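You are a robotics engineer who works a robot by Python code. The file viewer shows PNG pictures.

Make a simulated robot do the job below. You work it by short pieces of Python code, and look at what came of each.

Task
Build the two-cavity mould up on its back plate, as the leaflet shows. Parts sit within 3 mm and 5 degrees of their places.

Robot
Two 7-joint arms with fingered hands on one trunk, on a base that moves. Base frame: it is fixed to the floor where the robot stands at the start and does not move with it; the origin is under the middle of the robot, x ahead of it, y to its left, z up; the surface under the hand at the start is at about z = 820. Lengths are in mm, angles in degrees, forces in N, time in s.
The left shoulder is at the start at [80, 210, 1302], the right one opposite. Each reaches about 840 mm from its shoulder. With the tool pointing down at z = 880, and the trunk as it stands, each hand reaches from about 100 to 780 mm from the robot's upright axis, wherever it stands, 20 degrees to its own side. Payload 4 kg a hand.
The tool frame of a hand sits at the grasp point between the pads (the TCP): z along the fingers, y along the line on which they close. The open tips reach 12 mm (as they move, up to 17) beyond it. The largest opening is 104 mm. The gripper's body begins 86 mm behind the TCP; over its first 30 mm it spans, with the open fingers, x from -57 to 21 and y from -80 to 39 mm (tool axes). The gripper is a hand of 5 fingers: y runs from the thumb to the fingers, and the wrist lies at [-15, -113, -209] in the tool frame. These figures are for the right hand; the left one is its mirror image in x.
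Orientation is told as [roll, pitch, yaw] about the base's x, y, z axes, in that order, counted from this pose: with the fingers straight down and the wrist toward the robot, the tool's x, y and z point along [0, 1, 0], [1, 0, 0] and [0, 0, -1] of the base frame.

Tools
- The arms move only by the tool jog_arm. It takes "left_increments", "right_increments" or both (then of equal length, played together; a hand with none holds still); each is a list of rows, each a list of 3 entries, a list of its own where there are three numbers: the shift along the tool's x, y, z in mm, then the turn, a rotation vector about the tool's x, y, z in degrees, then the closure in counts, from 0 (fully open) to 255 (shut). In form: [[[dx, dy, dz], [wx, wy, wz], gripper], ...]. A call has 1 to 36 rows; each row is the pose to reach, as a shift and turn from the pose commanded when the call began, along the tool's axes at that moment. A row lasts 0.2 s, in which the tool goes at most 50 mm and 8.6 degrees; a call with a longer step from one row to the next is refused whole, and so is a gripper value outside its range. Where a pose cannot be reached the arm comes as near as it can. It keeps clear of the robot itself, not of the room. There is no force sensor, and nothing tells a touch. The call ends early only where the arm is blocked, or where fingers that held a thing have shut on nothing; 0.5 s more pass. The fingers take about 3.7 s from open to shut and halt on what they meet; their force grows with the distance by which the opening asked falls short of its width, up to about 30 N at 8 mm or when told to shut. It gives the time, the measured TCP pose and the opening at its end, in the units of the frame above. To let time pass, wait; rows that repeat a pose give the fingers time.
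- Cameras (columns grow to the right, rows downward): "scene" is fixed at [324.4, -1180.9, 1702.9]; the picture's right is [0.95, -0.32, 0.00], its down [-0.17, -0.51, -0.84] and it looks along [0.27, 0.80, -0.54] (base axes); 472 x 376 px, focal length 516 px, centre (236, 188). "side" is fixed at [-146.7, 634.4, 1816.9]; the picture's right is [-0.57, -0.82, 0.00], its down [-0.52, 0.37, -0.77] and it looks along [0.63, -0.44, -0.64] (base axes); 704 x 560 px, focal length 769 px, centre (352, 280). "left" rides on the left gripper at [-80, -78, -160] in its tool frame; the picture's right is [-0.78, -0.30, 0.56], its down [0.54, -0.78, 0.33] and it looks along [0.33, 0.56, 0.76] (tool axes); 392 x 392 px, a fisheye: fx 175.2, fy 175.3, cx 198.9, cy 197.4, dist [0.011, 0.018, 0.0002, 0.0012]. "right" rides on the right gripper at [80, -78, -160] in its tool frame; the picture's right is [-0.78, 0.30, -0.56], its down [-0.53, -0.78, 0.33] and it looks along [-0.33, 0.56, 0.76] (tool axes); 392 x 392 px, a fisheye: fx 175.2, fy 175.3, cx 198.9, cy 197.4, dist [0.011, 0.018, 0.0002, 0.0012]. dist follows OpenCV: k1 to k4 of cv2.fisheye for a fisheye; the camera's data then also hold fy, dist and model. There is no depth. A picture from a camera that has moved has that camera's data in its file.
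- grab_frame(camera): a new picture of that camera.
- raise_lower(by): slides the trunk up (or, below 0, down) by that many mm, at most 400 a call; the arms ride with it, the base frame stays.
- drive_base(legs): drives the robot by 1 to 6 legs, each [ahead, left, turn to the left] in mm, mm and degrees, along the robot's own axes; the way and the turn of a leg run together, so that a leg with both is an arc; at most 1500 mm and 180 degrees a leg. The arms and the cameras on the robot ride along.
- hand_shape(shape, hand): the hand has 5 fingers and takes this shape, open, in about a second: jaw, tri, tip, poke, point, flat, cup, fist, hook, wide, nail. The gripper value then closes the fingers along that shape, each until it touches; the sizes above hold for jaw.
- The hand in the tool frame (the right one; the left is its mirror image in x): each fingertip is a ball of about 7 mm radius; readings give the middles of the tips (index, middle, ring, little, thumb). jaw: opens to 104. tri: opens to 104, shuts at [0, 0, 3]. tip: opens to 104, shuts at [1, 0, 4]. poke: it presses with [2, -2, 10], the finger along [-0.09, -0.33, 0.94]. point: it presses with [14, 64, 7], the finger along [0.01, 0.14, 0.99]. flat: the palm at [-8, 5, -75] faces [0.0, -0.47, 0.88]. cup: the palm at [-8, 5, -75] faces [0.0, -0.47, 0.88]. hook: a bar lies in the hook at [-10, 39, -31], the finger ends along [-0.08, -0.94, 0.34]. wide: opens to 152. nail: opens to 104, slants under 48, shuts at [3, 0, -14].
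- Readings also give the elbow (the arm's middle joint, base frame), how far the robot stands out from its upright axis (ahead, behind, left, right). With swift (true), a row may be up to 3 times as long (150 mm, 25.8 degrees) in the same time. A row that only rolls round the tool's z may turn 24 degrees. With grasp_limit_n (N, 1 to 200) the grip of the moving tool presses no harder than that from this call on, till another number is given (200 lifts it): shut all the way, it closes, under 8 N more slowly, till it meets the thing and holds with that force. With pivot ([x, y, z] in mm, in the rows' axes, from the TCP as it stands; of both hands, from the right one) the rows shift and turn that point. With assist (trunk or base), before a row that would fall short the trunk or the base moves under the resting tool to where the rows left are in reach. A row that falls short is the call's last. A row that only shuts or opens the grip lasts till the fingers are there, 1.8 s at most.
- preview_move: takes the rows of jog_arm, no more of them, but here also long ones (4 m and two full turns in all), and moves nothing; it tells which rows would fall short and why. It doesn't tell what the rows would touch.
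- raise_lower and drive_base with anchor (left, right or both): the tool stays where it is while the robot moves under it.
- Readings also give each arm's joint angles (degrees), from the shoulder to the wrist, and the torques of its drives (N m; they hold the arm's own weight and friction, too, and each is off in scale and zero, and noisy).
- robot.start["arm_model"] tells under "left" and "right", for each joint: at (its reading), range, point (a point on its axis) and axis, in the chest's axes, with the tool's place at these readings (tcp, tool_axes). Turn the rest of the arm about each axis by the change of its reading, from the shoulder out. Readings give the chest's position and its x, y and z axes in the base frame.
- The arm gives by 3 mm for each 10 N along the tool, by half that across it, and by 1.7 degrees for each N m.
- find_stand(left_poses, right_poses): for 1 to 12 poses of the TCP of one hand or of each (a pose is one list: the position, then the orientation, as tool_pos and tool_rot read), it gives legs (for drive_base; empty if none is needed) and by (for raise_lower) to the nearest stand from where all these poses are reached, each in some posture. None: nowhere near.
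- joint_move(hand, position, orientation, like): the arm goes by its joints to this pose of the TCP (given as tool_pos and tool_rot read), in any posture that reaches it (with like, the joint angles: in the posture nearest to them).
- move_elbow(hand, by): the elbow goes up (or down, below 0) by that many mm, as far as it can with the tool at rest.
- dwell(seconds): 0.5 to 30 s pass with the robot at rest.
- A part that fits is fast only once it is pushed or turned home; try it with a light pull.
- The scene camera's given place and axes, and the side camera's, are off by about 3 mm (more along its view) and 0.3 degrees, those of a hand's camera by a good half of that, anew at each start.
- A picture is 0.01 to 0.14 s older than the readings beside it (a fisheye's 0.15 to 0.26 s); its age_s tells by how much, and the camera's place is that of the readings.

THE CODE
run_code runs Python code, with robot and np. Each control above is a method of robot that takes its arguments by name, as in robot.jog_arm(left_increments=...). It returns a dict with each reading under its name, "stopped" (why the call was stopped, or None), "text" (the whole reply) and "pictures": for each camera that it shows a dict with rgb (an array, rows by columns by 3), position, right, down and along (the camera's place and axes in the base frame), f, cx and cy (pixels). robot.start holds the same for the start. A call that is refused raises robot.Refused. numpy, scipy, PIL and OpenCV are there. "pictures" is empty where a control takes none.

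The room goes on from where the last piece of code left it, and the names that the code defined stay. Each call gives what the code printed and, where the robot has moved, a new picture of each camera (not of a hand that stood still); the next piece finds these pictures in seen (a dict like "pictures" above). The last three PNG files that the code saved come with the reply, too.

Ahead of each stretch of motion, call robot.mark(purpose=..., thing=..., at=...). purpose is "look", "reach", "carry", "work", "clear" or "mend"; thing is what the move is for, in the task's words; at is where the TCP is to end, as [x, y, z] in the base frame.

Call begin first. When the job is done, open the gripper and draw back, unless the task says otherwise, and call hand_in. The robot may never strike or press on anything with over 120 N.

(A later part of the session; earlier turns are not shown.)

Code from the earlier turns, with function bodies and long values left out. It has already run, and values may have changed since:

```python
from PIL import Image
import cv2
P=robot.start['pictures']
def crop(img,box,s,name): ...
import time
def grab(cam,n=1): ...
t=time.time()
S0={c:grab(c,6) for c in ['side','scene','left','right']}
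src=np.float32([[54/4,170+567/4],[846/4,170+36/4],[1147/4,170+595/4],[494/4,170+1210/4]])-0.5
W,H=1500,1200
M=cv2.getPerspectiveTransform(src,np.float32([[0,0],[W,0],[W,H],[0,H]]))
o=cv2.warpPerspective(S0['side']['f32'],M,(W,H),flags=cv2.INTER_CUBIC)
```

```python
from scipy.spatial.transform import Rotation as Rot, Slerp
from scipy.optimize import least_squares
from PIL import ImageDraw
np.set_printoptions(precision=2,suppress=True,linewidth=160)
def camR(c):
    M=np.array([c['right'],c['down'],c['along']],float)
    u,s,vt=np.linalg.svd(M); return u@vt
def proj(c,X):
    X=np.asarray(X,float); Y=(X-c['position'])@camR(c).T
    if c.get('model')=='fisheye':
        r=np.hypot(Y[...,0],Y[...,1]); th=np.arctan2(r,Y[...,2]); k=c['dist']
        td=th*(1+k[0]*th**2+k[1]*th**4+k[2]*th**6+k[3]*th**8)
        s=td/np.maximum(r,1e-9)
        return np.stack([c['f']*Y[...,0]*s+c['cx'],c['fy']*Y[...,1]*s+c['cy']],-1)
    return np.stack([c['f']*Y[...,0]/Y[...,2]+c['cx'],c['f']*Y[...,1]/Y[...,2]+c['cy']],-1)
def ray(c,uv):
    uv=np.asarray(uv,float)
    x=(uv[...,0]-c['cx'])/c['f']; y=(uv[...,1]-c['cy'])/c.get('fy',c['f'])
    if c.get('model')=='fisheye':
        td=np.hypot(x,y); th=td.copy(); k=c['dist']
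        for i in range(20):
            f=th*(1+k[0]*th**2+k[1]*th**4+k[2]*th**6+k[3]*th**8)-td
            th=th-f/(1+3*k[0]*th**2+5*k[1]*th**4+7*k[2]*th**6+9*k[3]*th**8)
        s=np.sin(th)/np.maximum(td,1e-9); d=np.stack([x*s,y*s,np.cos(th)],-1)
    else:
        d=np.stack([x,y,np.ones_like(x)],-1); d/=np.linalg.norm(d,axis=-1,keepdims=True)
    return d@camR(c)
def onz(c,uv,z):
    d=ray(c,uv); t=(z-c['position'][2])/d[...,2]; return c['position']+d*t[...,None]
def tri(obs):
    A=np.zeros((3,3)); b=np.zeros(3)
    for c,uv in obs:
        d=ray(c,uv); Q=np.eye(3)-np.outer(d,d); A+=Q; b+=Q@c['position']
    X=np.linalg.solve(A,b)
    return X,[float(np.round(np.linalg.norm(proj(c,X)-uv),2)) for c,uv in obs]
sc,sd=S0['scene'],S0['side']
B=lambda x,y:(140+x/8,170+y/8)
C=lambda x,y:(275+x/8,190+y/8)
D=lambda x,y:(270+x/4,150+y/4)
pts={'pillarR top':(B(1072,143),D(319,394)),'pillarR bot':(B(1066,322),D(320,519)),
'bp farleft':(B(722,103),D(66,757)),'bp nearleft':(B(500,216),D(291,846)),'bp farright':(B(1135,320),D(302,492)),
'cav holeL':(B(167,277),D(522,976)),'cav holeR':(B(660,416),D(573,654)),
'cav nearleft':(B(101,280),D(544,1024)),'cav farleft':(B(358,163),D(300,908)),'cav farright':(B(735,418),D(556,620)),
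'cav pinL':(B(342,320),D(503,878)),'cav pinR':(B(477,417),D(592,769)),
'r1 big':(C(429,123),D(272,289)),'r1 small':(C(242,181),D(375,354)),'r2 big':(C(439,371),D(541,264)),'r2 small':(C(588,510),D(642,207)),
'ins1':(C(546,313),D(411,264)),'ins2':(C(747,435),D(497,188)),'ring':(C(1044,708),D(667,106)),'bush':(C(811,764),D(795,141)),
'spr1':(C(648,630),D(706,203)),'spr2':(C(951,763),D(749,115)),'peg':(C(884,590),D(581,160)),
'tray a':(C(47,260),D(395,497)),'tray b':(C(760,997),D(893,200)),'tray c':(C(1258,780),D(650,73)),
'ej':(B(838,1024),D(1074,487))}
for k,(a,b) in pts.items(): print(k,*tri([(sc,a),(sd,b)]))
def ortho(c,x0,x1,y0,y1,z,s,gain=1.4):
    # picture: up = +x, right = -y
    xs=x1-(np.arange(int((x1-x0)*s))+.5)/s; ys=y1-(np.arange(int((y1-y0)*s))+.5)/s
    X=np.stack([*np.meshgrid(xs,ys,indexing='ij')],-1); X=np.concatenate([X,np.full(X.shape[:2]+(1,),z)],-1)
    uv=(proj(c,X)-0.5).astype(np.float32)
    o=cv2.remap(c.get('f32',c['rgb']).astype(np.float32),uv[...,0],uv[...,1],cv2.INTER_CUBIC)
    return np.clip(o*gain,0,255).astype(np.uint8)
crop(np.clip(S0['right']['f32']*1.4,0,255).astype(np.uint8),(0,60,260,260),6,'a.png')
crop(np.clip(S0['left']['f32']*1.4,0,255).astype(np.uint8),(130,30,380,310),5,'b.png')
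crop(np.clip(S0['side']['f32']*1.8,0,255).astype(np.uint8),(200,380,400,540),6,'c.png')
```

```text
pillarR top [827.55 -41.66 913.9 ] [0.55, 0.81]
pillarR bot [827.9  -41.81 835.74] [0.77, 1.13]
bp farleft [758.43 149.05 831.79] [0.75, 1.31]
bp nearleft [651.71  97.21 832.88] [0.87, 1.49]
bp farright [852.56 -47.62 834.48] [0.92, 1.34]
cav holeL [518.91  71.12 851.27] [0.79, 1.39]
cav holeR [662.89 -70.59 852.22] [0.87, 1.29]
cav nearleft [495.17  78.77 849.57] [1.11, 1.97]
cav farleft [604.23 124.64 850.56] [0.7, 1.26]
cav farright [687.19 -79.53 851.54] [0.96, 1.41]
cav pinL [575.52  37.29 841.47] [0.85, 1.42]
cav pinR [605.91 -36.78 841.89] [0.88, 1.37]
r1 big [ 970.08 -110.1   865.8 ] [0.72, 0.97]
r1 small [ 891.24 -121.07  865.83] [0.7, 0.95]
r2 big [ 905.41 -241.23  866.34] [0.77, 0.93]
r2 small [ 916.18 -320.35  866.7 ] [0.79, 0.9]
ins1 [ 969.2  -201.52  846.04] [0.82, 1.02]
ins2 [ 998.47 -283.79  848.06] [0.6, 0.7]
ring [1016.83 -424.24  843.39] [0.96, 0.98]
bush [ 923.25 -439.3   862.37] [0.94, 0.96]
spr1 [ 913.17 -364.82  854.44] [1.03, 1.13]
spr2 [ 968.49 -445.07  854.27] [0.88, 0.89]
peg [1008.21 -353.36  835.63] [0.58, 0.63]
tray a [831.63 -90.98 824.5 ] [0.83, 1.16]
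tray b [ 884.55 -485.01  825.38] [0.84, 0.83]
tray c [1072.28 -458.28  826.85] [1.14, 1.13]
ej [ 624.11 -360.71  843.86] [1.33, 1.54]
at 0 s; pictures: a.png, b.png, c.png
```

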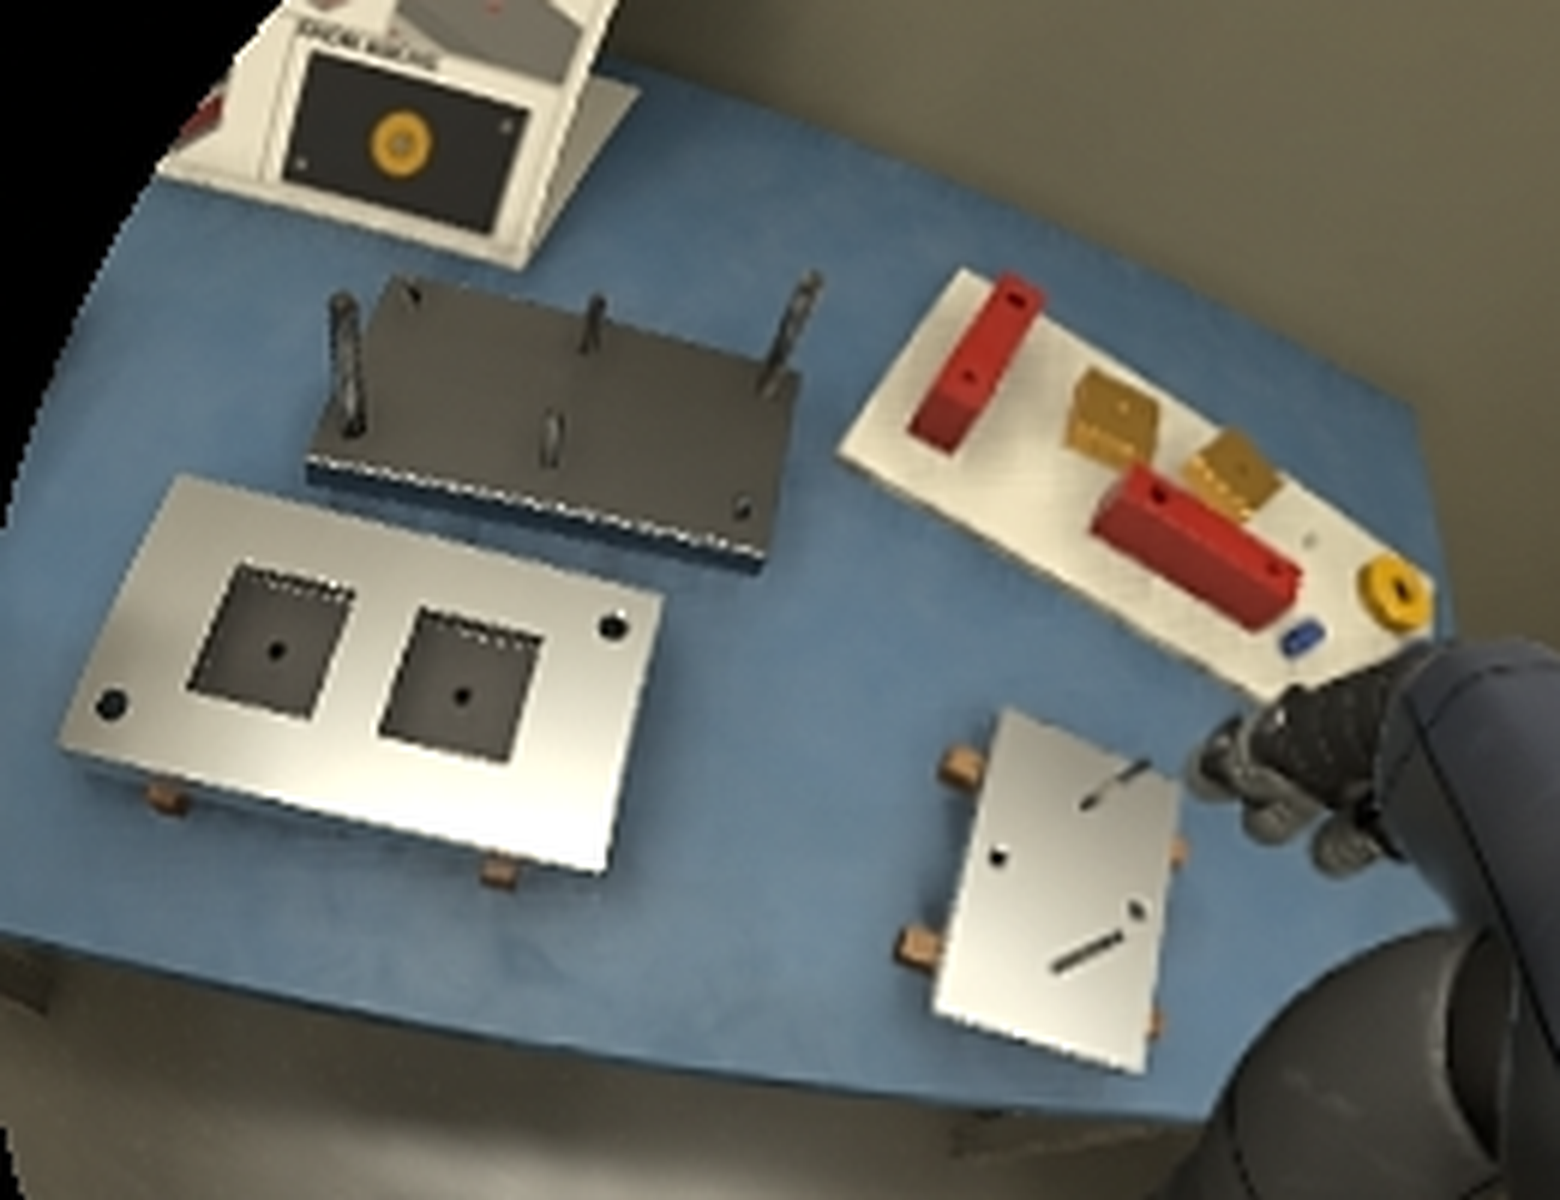

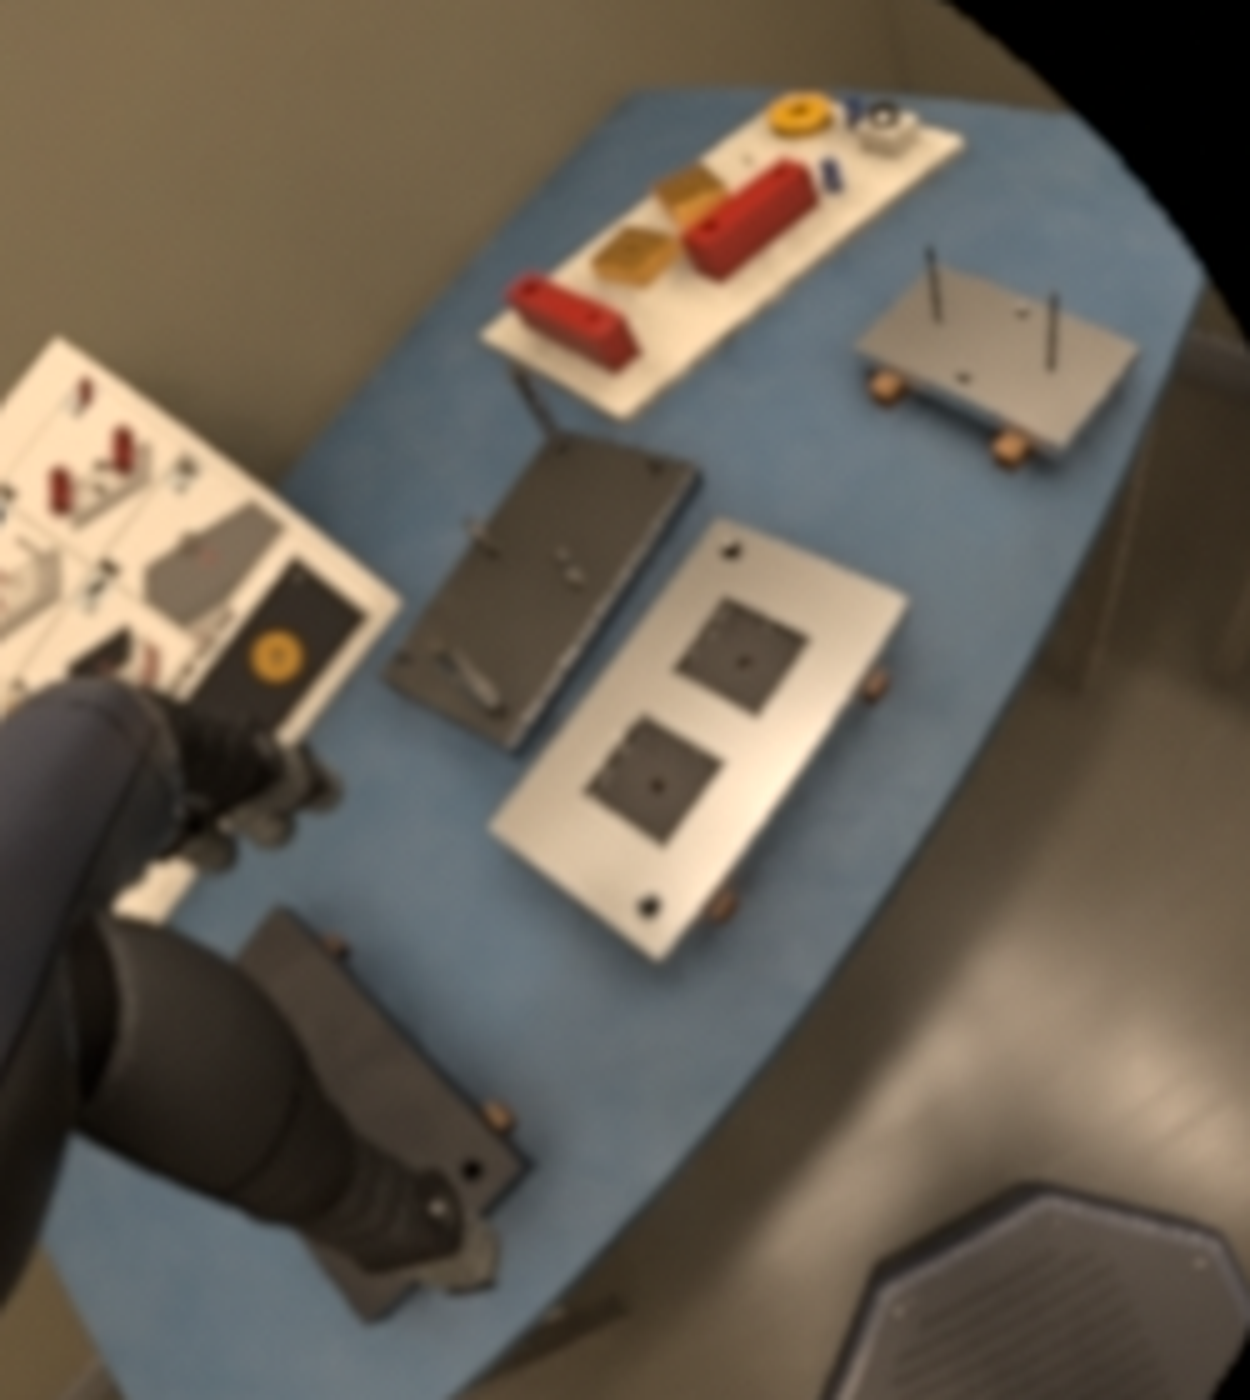

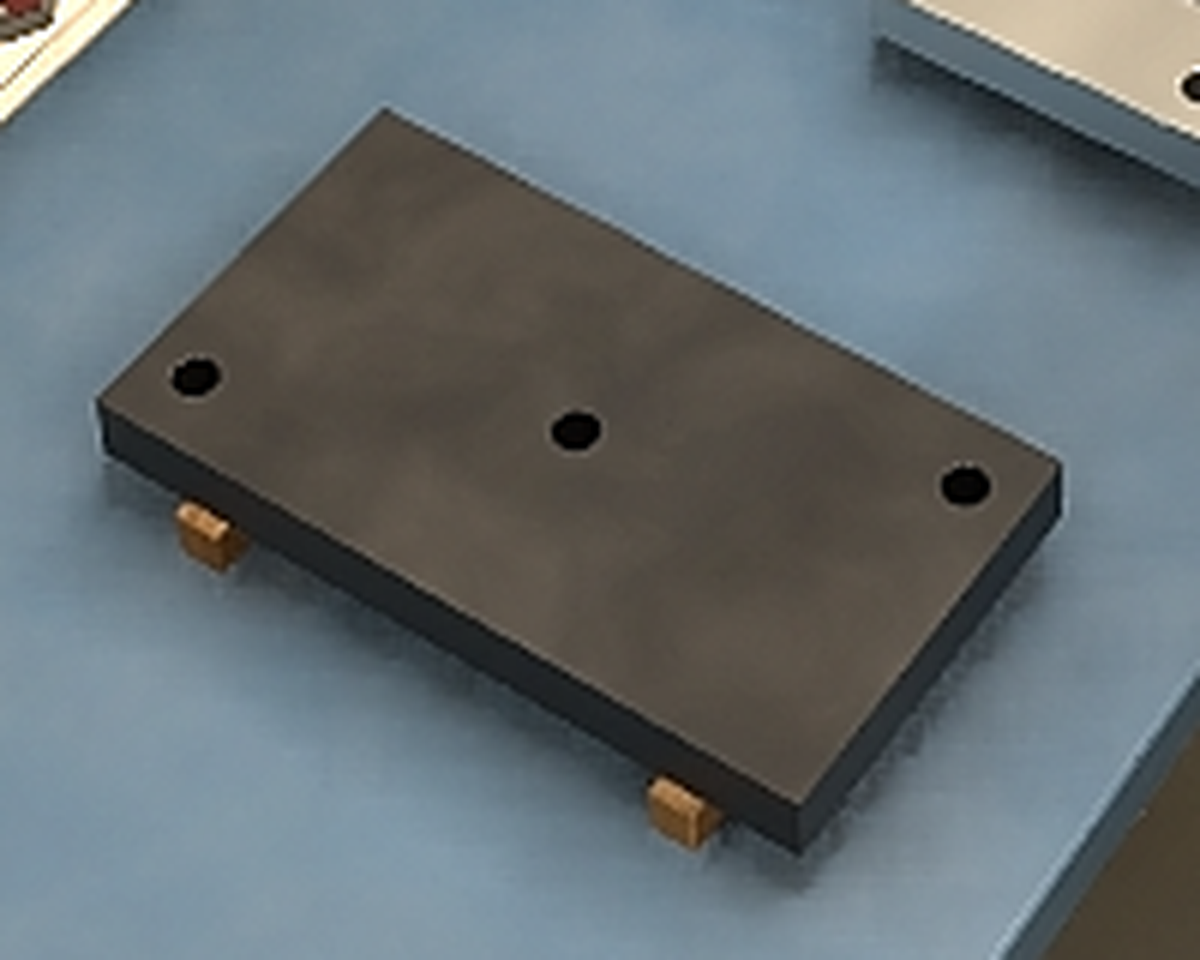

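```python
RR=lambda x,y:(x/6,60+y/6)
LL=lambda x,y:(130+x/5,30+y/5)
TT=lambda x,y:(200+x/6,380+y/6)
PAR={};PRI={}
def par(n,v,s,m=None):
    PAR[n]=np.atleast_1d(np.array(v,float)); PRI[n]=(PAR[n].copy() if m is None else np.atleast_1d(np.array(m,float)),np.ones(len(PAR[n]))*np.array(s,float))
for c in ['scene','side']: par('cam_'+c,[0]*6,[2.5,2.5,5,.25,.25,.25])
for c in ['left','right']: par('cam_'+c,[0]*6,[1.3,1.3,2.5,.25,.25,.2])
par('zt',820,5)
par('bp',[752,25,-65],50);par('cav',[591,0,-68],50);par('ej',[690,-305,5],50);par('top',[500,300,20],50)
par('r1',[930,-115,8],50);par('r2',[911,-281,98],50)
for n,v in dict(L=110,W=60,pu=92,pv=42,dv=38,mv=36,eu=40,hb=16,hc=32,ht=32,he=26,eL=70,eW=50,hp=80,hm=35,hd=15,hep=50,pk=26,pd=10,hr=46).items(): par(n,v,10)
g=lambda n:PAR[n][0]
def adj(c,name):
    o=PAR['cam_'+name]; R=camR(c); c2=dict(c); c2['position']=c['position']+o[:3]@R
    R2=Rot.from_rotvec(np.radians(o[3:])).as_matrix()@R
    c2['right'],c2['down'],c2['along']=R2; return c2
def W2(o,u,v,h):
    x,y,a=PAR[o][:3]; a=np.radians(a); return np.array([x+u*np.cos(a)-v*np.sin(a),y+u*np.sin(a)+v*np.cos(a),g('zt')+h])
OBS=[]
def ob(f,**k):
    for c,uv in k.items(): OBS.append((f,c,np.array(uv)))
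ob("W2('bp',-g('L'),g('W'),g('hb'))",scene=B(722,103),side=D(66,757),right=RR(393,274),left=LL(385,675))
ob("W2('bp',-g('L'),-g('W'),g('hb'))",scene=B(499,216),side=D(291,847),right=RR(305,458),left=LL(510,742))
ob("W2('bp',g('L'),g('W'),g('hb'))",scene=B(1137,320),side=D(302,492),right=RR(803,374),left=LL(553,428))
ob("W2('bp',g('L'),-g('W'),g('hb'))",scene=B(912,461),right=RR(767,555),left=LL(700,464))
ob("W2('bp',g('pu'),g('pv'),g('hb')+g('hp'))",scene=B(1072,143),side=D(319,394),right=RR(812,277))
ob("W2('bp',g('pu'),g('pv'),g('hb'))",scene=B(1066,322),side=D(320,519),right=RR(768,388))
ob("W2('bp',-g('pu'),-g('pv'),g('hb')+g('hp'))",side=D(268,678),right=RR(343,300))
ob("W2('bp',-g('pu'),-g('pv'),g('hb'))",side=D(272,806),right=RR(354,428))
ob("W2('bp',0,g('mv'),g('hb'))",scene=B(879,226),side=D(232,630),right=RR(590,348))
ob("W2('bp',0,-g('mv'),g('hb'))",scene=B(743,302),side=D(364,679),right=RR(550,462))
ob("W2('bp',0,g('mv'),g('hb')+g('hm'))",side=D(229,574),right=RR(598,298))
ob("W2('bp',0,-g('mv'),g('hb')+g('hm'))",scene=B(742,217),side=D(365,623),right=RR(556,412))
ob("W2('bp',-g('pu'),g('dv'),g('hb'))",scene=B(714,132),side=D(119,747),right=RR(414,301))
ob("W2('bp',g('pu'),-g('dv'),g('hb'))",scene=B(916,413),right=RR(740,513))
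ob("W2('cav',-g('L'),g('W'),g('hc'))",scene=B(358,163),side=D(300,908),right=RR(178,475),left=LL(488,827))
ob("W2('cav',-g('L'),-g('W'),g('hc'))",scene=B(101,280),side=D(544,1024),right=RR(58,745),left=LL(657,964))
ob("W2('cav',g('L'),g('W'),g('hc'))",scene=B(735,418),side=D(556,620),right=RR(664,596),left=LL(720,517))
ob("W2('cav',g('L'),-g('W'),g('hc'))",scene=B(461,558),right=RR(604,875),left=LL(910,598))
ob("W2('cav',-g('pu'),-g('pv'),g('hc'))",scene=B(167,277),side=D(522,976),right=RR(112,705),left=LL(650,906))
ob("W2('cav',g('pu'),g('pv'),g('hc'))",scene=B(660,416),side=D(573,654),right=RR(613,626),left=LL(732,550))
ob("W2('cav',-g('eu'),0,g('hc')-g('pd'))",scene=B(342,320),side=D(503,878),right=RR(277,651),left=LL(657,786))
ob("W2('cav',g('eu'),0,g('hc')-g('pd'))",scene=B(477,417),side=D(592,769),right=RR(463,695),left=LL(744,661))
ob("W2('cav',-g('eu')-g('pk'),-g('pk'),g('hc'))",scene=B(240,298),side=D(530,925),right=RR(187,690),left=LL(664,846))
ob("W2('cav',-g('eu')+g('pk'),g('pk'),g('hc'))",scene=B(447,298),side=D(478,801),right=RR(356,589),left=LL(644,714))
ob("W2('cav',g('eu')+g('pk'),-g('pk'),g('hc'))",scene=B(460,459),right=RR(508,764),left=LL(811,638))
ob("W2('cav',g('eu')-g('pk'),g('pk'),g('hc'))",scene=B(494,334),side=D(512,766),right=RR(421,605),left=LL(672,668))
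ob("W2('ej',-g('eL'),-g('eW'),g('he'))",scene=B(838,1024),side=D(1074,487),right=RR(1142,1073),left=LL(1139,348))
ob("W2('ej',-g('eL'),g('eW'),g('he'))",scene=B(664,828),right=RR(933,1013),left=LL(1062,447))
ob("W2('ej',g('eL'),g('eW'),g('he'))",scene=B(1053,664),right=RR(1006,708),left=LL(856,347))
ob("W2('ej',g('eL'),-g('eW'),g('he'))",scene=B(1240,840),right=RR(1183,779))
ob("W2('ej',0,g('mv'),g('he'))",scene=B(886,767),right=RR(998,858),left=LL(964,378))
ob("W2('ej',0,-g('mv'),g('he'))",scene=B(1018,902),right=RR(1137,910),left=LL(1022,314))
ob("W2('ej',-g('eu'),0,g('he'))",scene=B(842,880),right=RR(1056,968),left=LL(1051,369))
ob("W2('ej',g('eu'),0,g('he'))",scene=B(1058,787),right=RR(1085,805),left=LL(938,321))
ob("W2('ej',-g('eu'),0,g('he')+g('hep'))",scene=B(842,738),right=RR(1121,936),left=LL(1055,293))
ob("W2('ej',g('eu'),0,g('he')+g('hep'))",scene=B(1064,648),right=RR(1147,763),left=LL(930,247))
ob("W2('top',g('L'),g('W'),g('ht'))",side=TT(97,402))
ob("W2('top',g('L'),-g('W'),g('ht'))",side=TT(385,107),left=LL(280,905))
ob("W2('top',-g('L'),-g('W'),g('ht'))",side=TT(1062,463),left=LL(527,1165))
ob("W2('top',-g('L'),g('W'),g('ht'))",side=TT(800,808),left=LL(370,1324))
ob("W2('top',g('pu'),g('pv'),g('ht'))",side=TT(196,377))
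ob("W2('top',0,0,g('ht'))",side=TT(576,431))
ob("W2('top',-g('pu'),-g('pv'),g('ht'))",side=TT(965,486),left=LL(471,1170))
ob("W2('r1',g('pv'),0,g('hr'))",scene=C(429,123),side=D(272,289),right=RR(1016,299))
ob("W2('r1',-g('dv'),0,g('hr'))",scene=C(242,181),side=D(375,354),right=RR(969,376))
ob("W2('r2',g('pv'),0,g('hr'))",scene=C(439,371),side=D(541,264),right=RR(1159,495))
ob("W2('r2',-g('dv'),0,g('hr'))",scene=C(588,510),side=D(642,207),right=RR(1274,569))
for k in ['ins1','ins2','ring','bush','spr1','spr2','tray a','tray b','tray c']:
    par('p_'+k,tri([(sc,pts[k][0]),(sd,pts[k][1])])[0],50); ob("PAR['p_%s']"%k,scene=pts[k][0],side=pts[k][1])
ob("PAR['p_tray a']",right=RR(836,452),left=LL(625,419)); ob("PAR['p_tray b']",left=LL(966,140)); ob("PAR['p_ring']",right=RR(1404,589),left=LL(800,109))
def solve(free,fun,loss='soft_l1',fs=1.5,verbose=True):
    x0=np.concatenate([PAR[n] for n in free])
    def setx(x):
        i=0
        for n in free: PAR[n]=x[i:i+len(PAR[n])].copy(); i+=len(PAR[n])
    def F(x):
        setx(x); r=fun()
        r=np.sign(r)*fs*np.sqrt(np.log1p((r/fs)**2)) if loss=='cauchy' else np.sign(r)*fs*np.sqrt(2*(np.sqrt(1+(r/fs)**2)-1))
        return np.concatenate([r]+[(PAR[n]-PRI[n][0])/PRI[n][1] for n in free])
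    def J(x):
        f0=F(x); Jm=np.zeros((len(f0),len(x)))
        for i in range(len(x)):
            xx=x.copy(); xx[i]+=1e-4; Jm[:,i]=(F(xx)-f0)/1e-4
        return Jm
    s=least_squares(F,x0,jac=J,max_nfev=12,x_scale='jac',ftol=1e-5); setx(s.x)
    sdv=np.sqrt(np.diag(np.linalg.inv(s.jac.T@s.jac))); i=0
    for n in free:
        if verbose: print(n,PAR[n],'+-',sdv[i:i+len(PAR[n])])
        i+=len(PAR[n])
    return s
OBSc=[(compile(f,'','eval'),c,uv) for f,c,uv in OBS]
def f0():
    cs={c:adj(S0[c],c) for c in S0}
    return np.concatenate([(proj(cs[c],eval(f))-uv)/.3 for f,c,uv in OBSc])
s=solve(list(PAR),f0); r=f0().reshape(-1,2)*.3
print(np.sqrt((r**2).mean()))
for o,e in zip(OBS,r):
    if np.abs(e).max()>.6: print(o[:2],e)
```

```text
cam_scene [-1.42 -0.66 -2.26 -0.07  0.25 -0.27] +- [2.05 2.05 3.67 0.09 0.09 0.1 ]
cam_side [-0.09 -0.26  1.13  0.06  0.1  -0.1 ] +- [1.93 1.79 3.31 0.08 0.09 0.1 ]
cam_left [ 0.47  0.69  1.25  0.19  0.19 -0.17] +- [1.07 1.06 1.55 0.13 0.14 0.09]
cam_right [ 0.66 -0.66  0.62  0.01 -0.    0.18] +- [1.08 1.04 1.54 0.13 0.12 0.1 ]
zt [820.82] +- [3.49]
bp [746.78  29.95 -64.19] +- [1.74 1.39 0.13]
cav [585.75   5.68 -67.72] +- [1.45 1.23 0.12]
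ej [ 680.43 -289.48   13.1 ] +- [1.56 1.44 0.19]
top [511.95 281.16  21.85] +- [1.52 1.64 0.15]
r1 [ 926.02 -110.13    7.73] +- [2.19 1.56 0.56]
r2 [ 906.42 -275.13   97.93] +- [2.11 1.66 0.57]
L [109.61] +- [0.35]
W [59.48] +- [0.23]
pu [92.79] +- [0.31]
pv [39.74] +- [0.22]
dv [40.21] +- [0.4]
mv [36.01] +- [0.24]
eu [39.91] +- [0.19]
hb [16.36] +- [3.48]
hc [33.56] +- [3.45]
ht [35.28] +- [3.49]
he [24.15] +- [3.45]
eL [73.87] +- [0.35]
eW [49.47] +- [0.33]
hp [78.59] +- [0.52]
hm [36.1] +- [0.5]
hd [15.] +- [10.]
hep [56.54] +- [0.55]
pk [26.67] +- [0.18]
pd [9.63] +- [0.43]
hr [45.93] +- [3.49]
p_ins1 [ 964.58 -196.11  846.57] +- [2.35 1.72 2.17]
p_ins2 [ 994.23 -278.34  848.1 ] +- [2.44 1.81 2.2 ]
p_ring [1012.91 -419.08  842.45] +- [2.5  1.96 2.2 ]
p_bush [ 919.61 -433.81  861.51] +- [2.25 1.89 2.11]
p_spr1 [ 909.21 -359.26  854.07] +- [2.21 1.8  2.12]
p_spr2 [ 964.85 -439.65  853.3 ] +- [2.38 1.94 2.17]
p_tray a [826.1  -84.99 826.07] +- [2.03 1.51 2.15]
p_tray b [ 880.71 -479.62  824.44] +- [2.18 1.94 2.18]
p_tray c [1068.62 -452.98  825.61] +- [2.72 2.07 2.33]
0.28366218618954775
("W2('bp',-g('L'),g('W'),g('hb'))", 'side') [-0.38 -0.68]
("W2('bp',-g('L'),g('W'),g('hb'))", 'left') [-1.21  0.28]
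("W2('bp',-g('L'),-g('W'),g('hb'))", 'left') [0.06 1.47]
("W2('bp',g('L'),g('W'),g('hb'))", 'side') [-0.08 -0.78]
("W2('bp',0,-g('mv'),g('hb')+g('hm'))", 'scene') [-0.1   0.79]
("W2('cav',-g('L'),-g('W'),g('hc'))", 'left') [ 0.34 -1.11]
("W2('cav',g('L'),-g('W'),g('hc'))", 'right') [-0.19 -0.97]
("W2('cav',-g('eu')-g('pk'),-g('pk'),g('hc'))", 'side') [-0.84  0.11]
("W2('cav',-g('eu')+g('pk'),g('pk'),g('hc'))", 'side') [0.98 0.14]
("W2('cav',-g('eu')+g('pk'),g('pk'),g('hc'))", 'right') [0.2  0.72]
("W2('cav',g('eu')-g('pk'),g('pk'),g('hc'))", 'left') [0.2  0.87]
("W2('ej',g('eL'),-g('eW'),g('he'))", 'right') [-0.22  0.66]
("W2('top',-g('L'),-g('W'),g('ht'))", 'left') [-0.85 -0.13]
at 0 s; pictures: none, as the robot has not moved
```

```python
cs={c:adj(S0[c],c) for c in S0}
print('table',onz(cs['side'],[[367,144],[591,215],[357,560],[0,488]],821),onz(cs['scene'],[[96,190],[306,370],[472,283]],821))
def grid(img,x0,x1,y0,y1,s,step=20):
    im=Image.fromarray(img); d=ImageDraw.Draw(im)
    for x in range(int(np.ceil(x0/step)*step),int(x1),step):
        d.text((2,(x1-x)*s-5),str(x),fill=(255,0,255))
        for y in range(int(np.ceil(y0/step)*step),int(y1),step):
            u,v=(y1-y)*s,(x1-x)*s; d.line([u-3,v,u+3,v],fill=(0,255,0)); d.line([u,v-3,u,v+3],fill=(0,255,0))
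    for y in range(int(np.ceil(y0/step)*step),int(y1),step): d.text(((y1-y)*s-10,2),str(y),fill=(255,0,255))
    return im
ims=[grid(ortho(cs[c],860,1060,-480,-70,847,4),860,1060,-480,-70,4) for c in ['side','scene']]
Image.fromarray(np.vstack(ims)).save('a.png')
crop(np.clip(S0['side']['f32']*1.4,0,255).astype(np.uint8),(345,160,495,245),11,'b.png')
crop(np.clip(S0['scene']['f32']*2,0,255).astype(np.uint8),(0,0,472,376),3,'c.png')
```

```text
table [[1261.92 -395.81  821.  ]
 [ 713.97 -621.49  821.  ]
 [ 327.22  297.07  821.  ]
 [ 738.74  674.64  821.  ]] [[ 342.45  277.46  821.  ]
 [ 677.65 -567.99  821.  ]
 [1175.32 -467.61  821.  ]]
at 0 s; pictures: a.png, b.png, c.png
```

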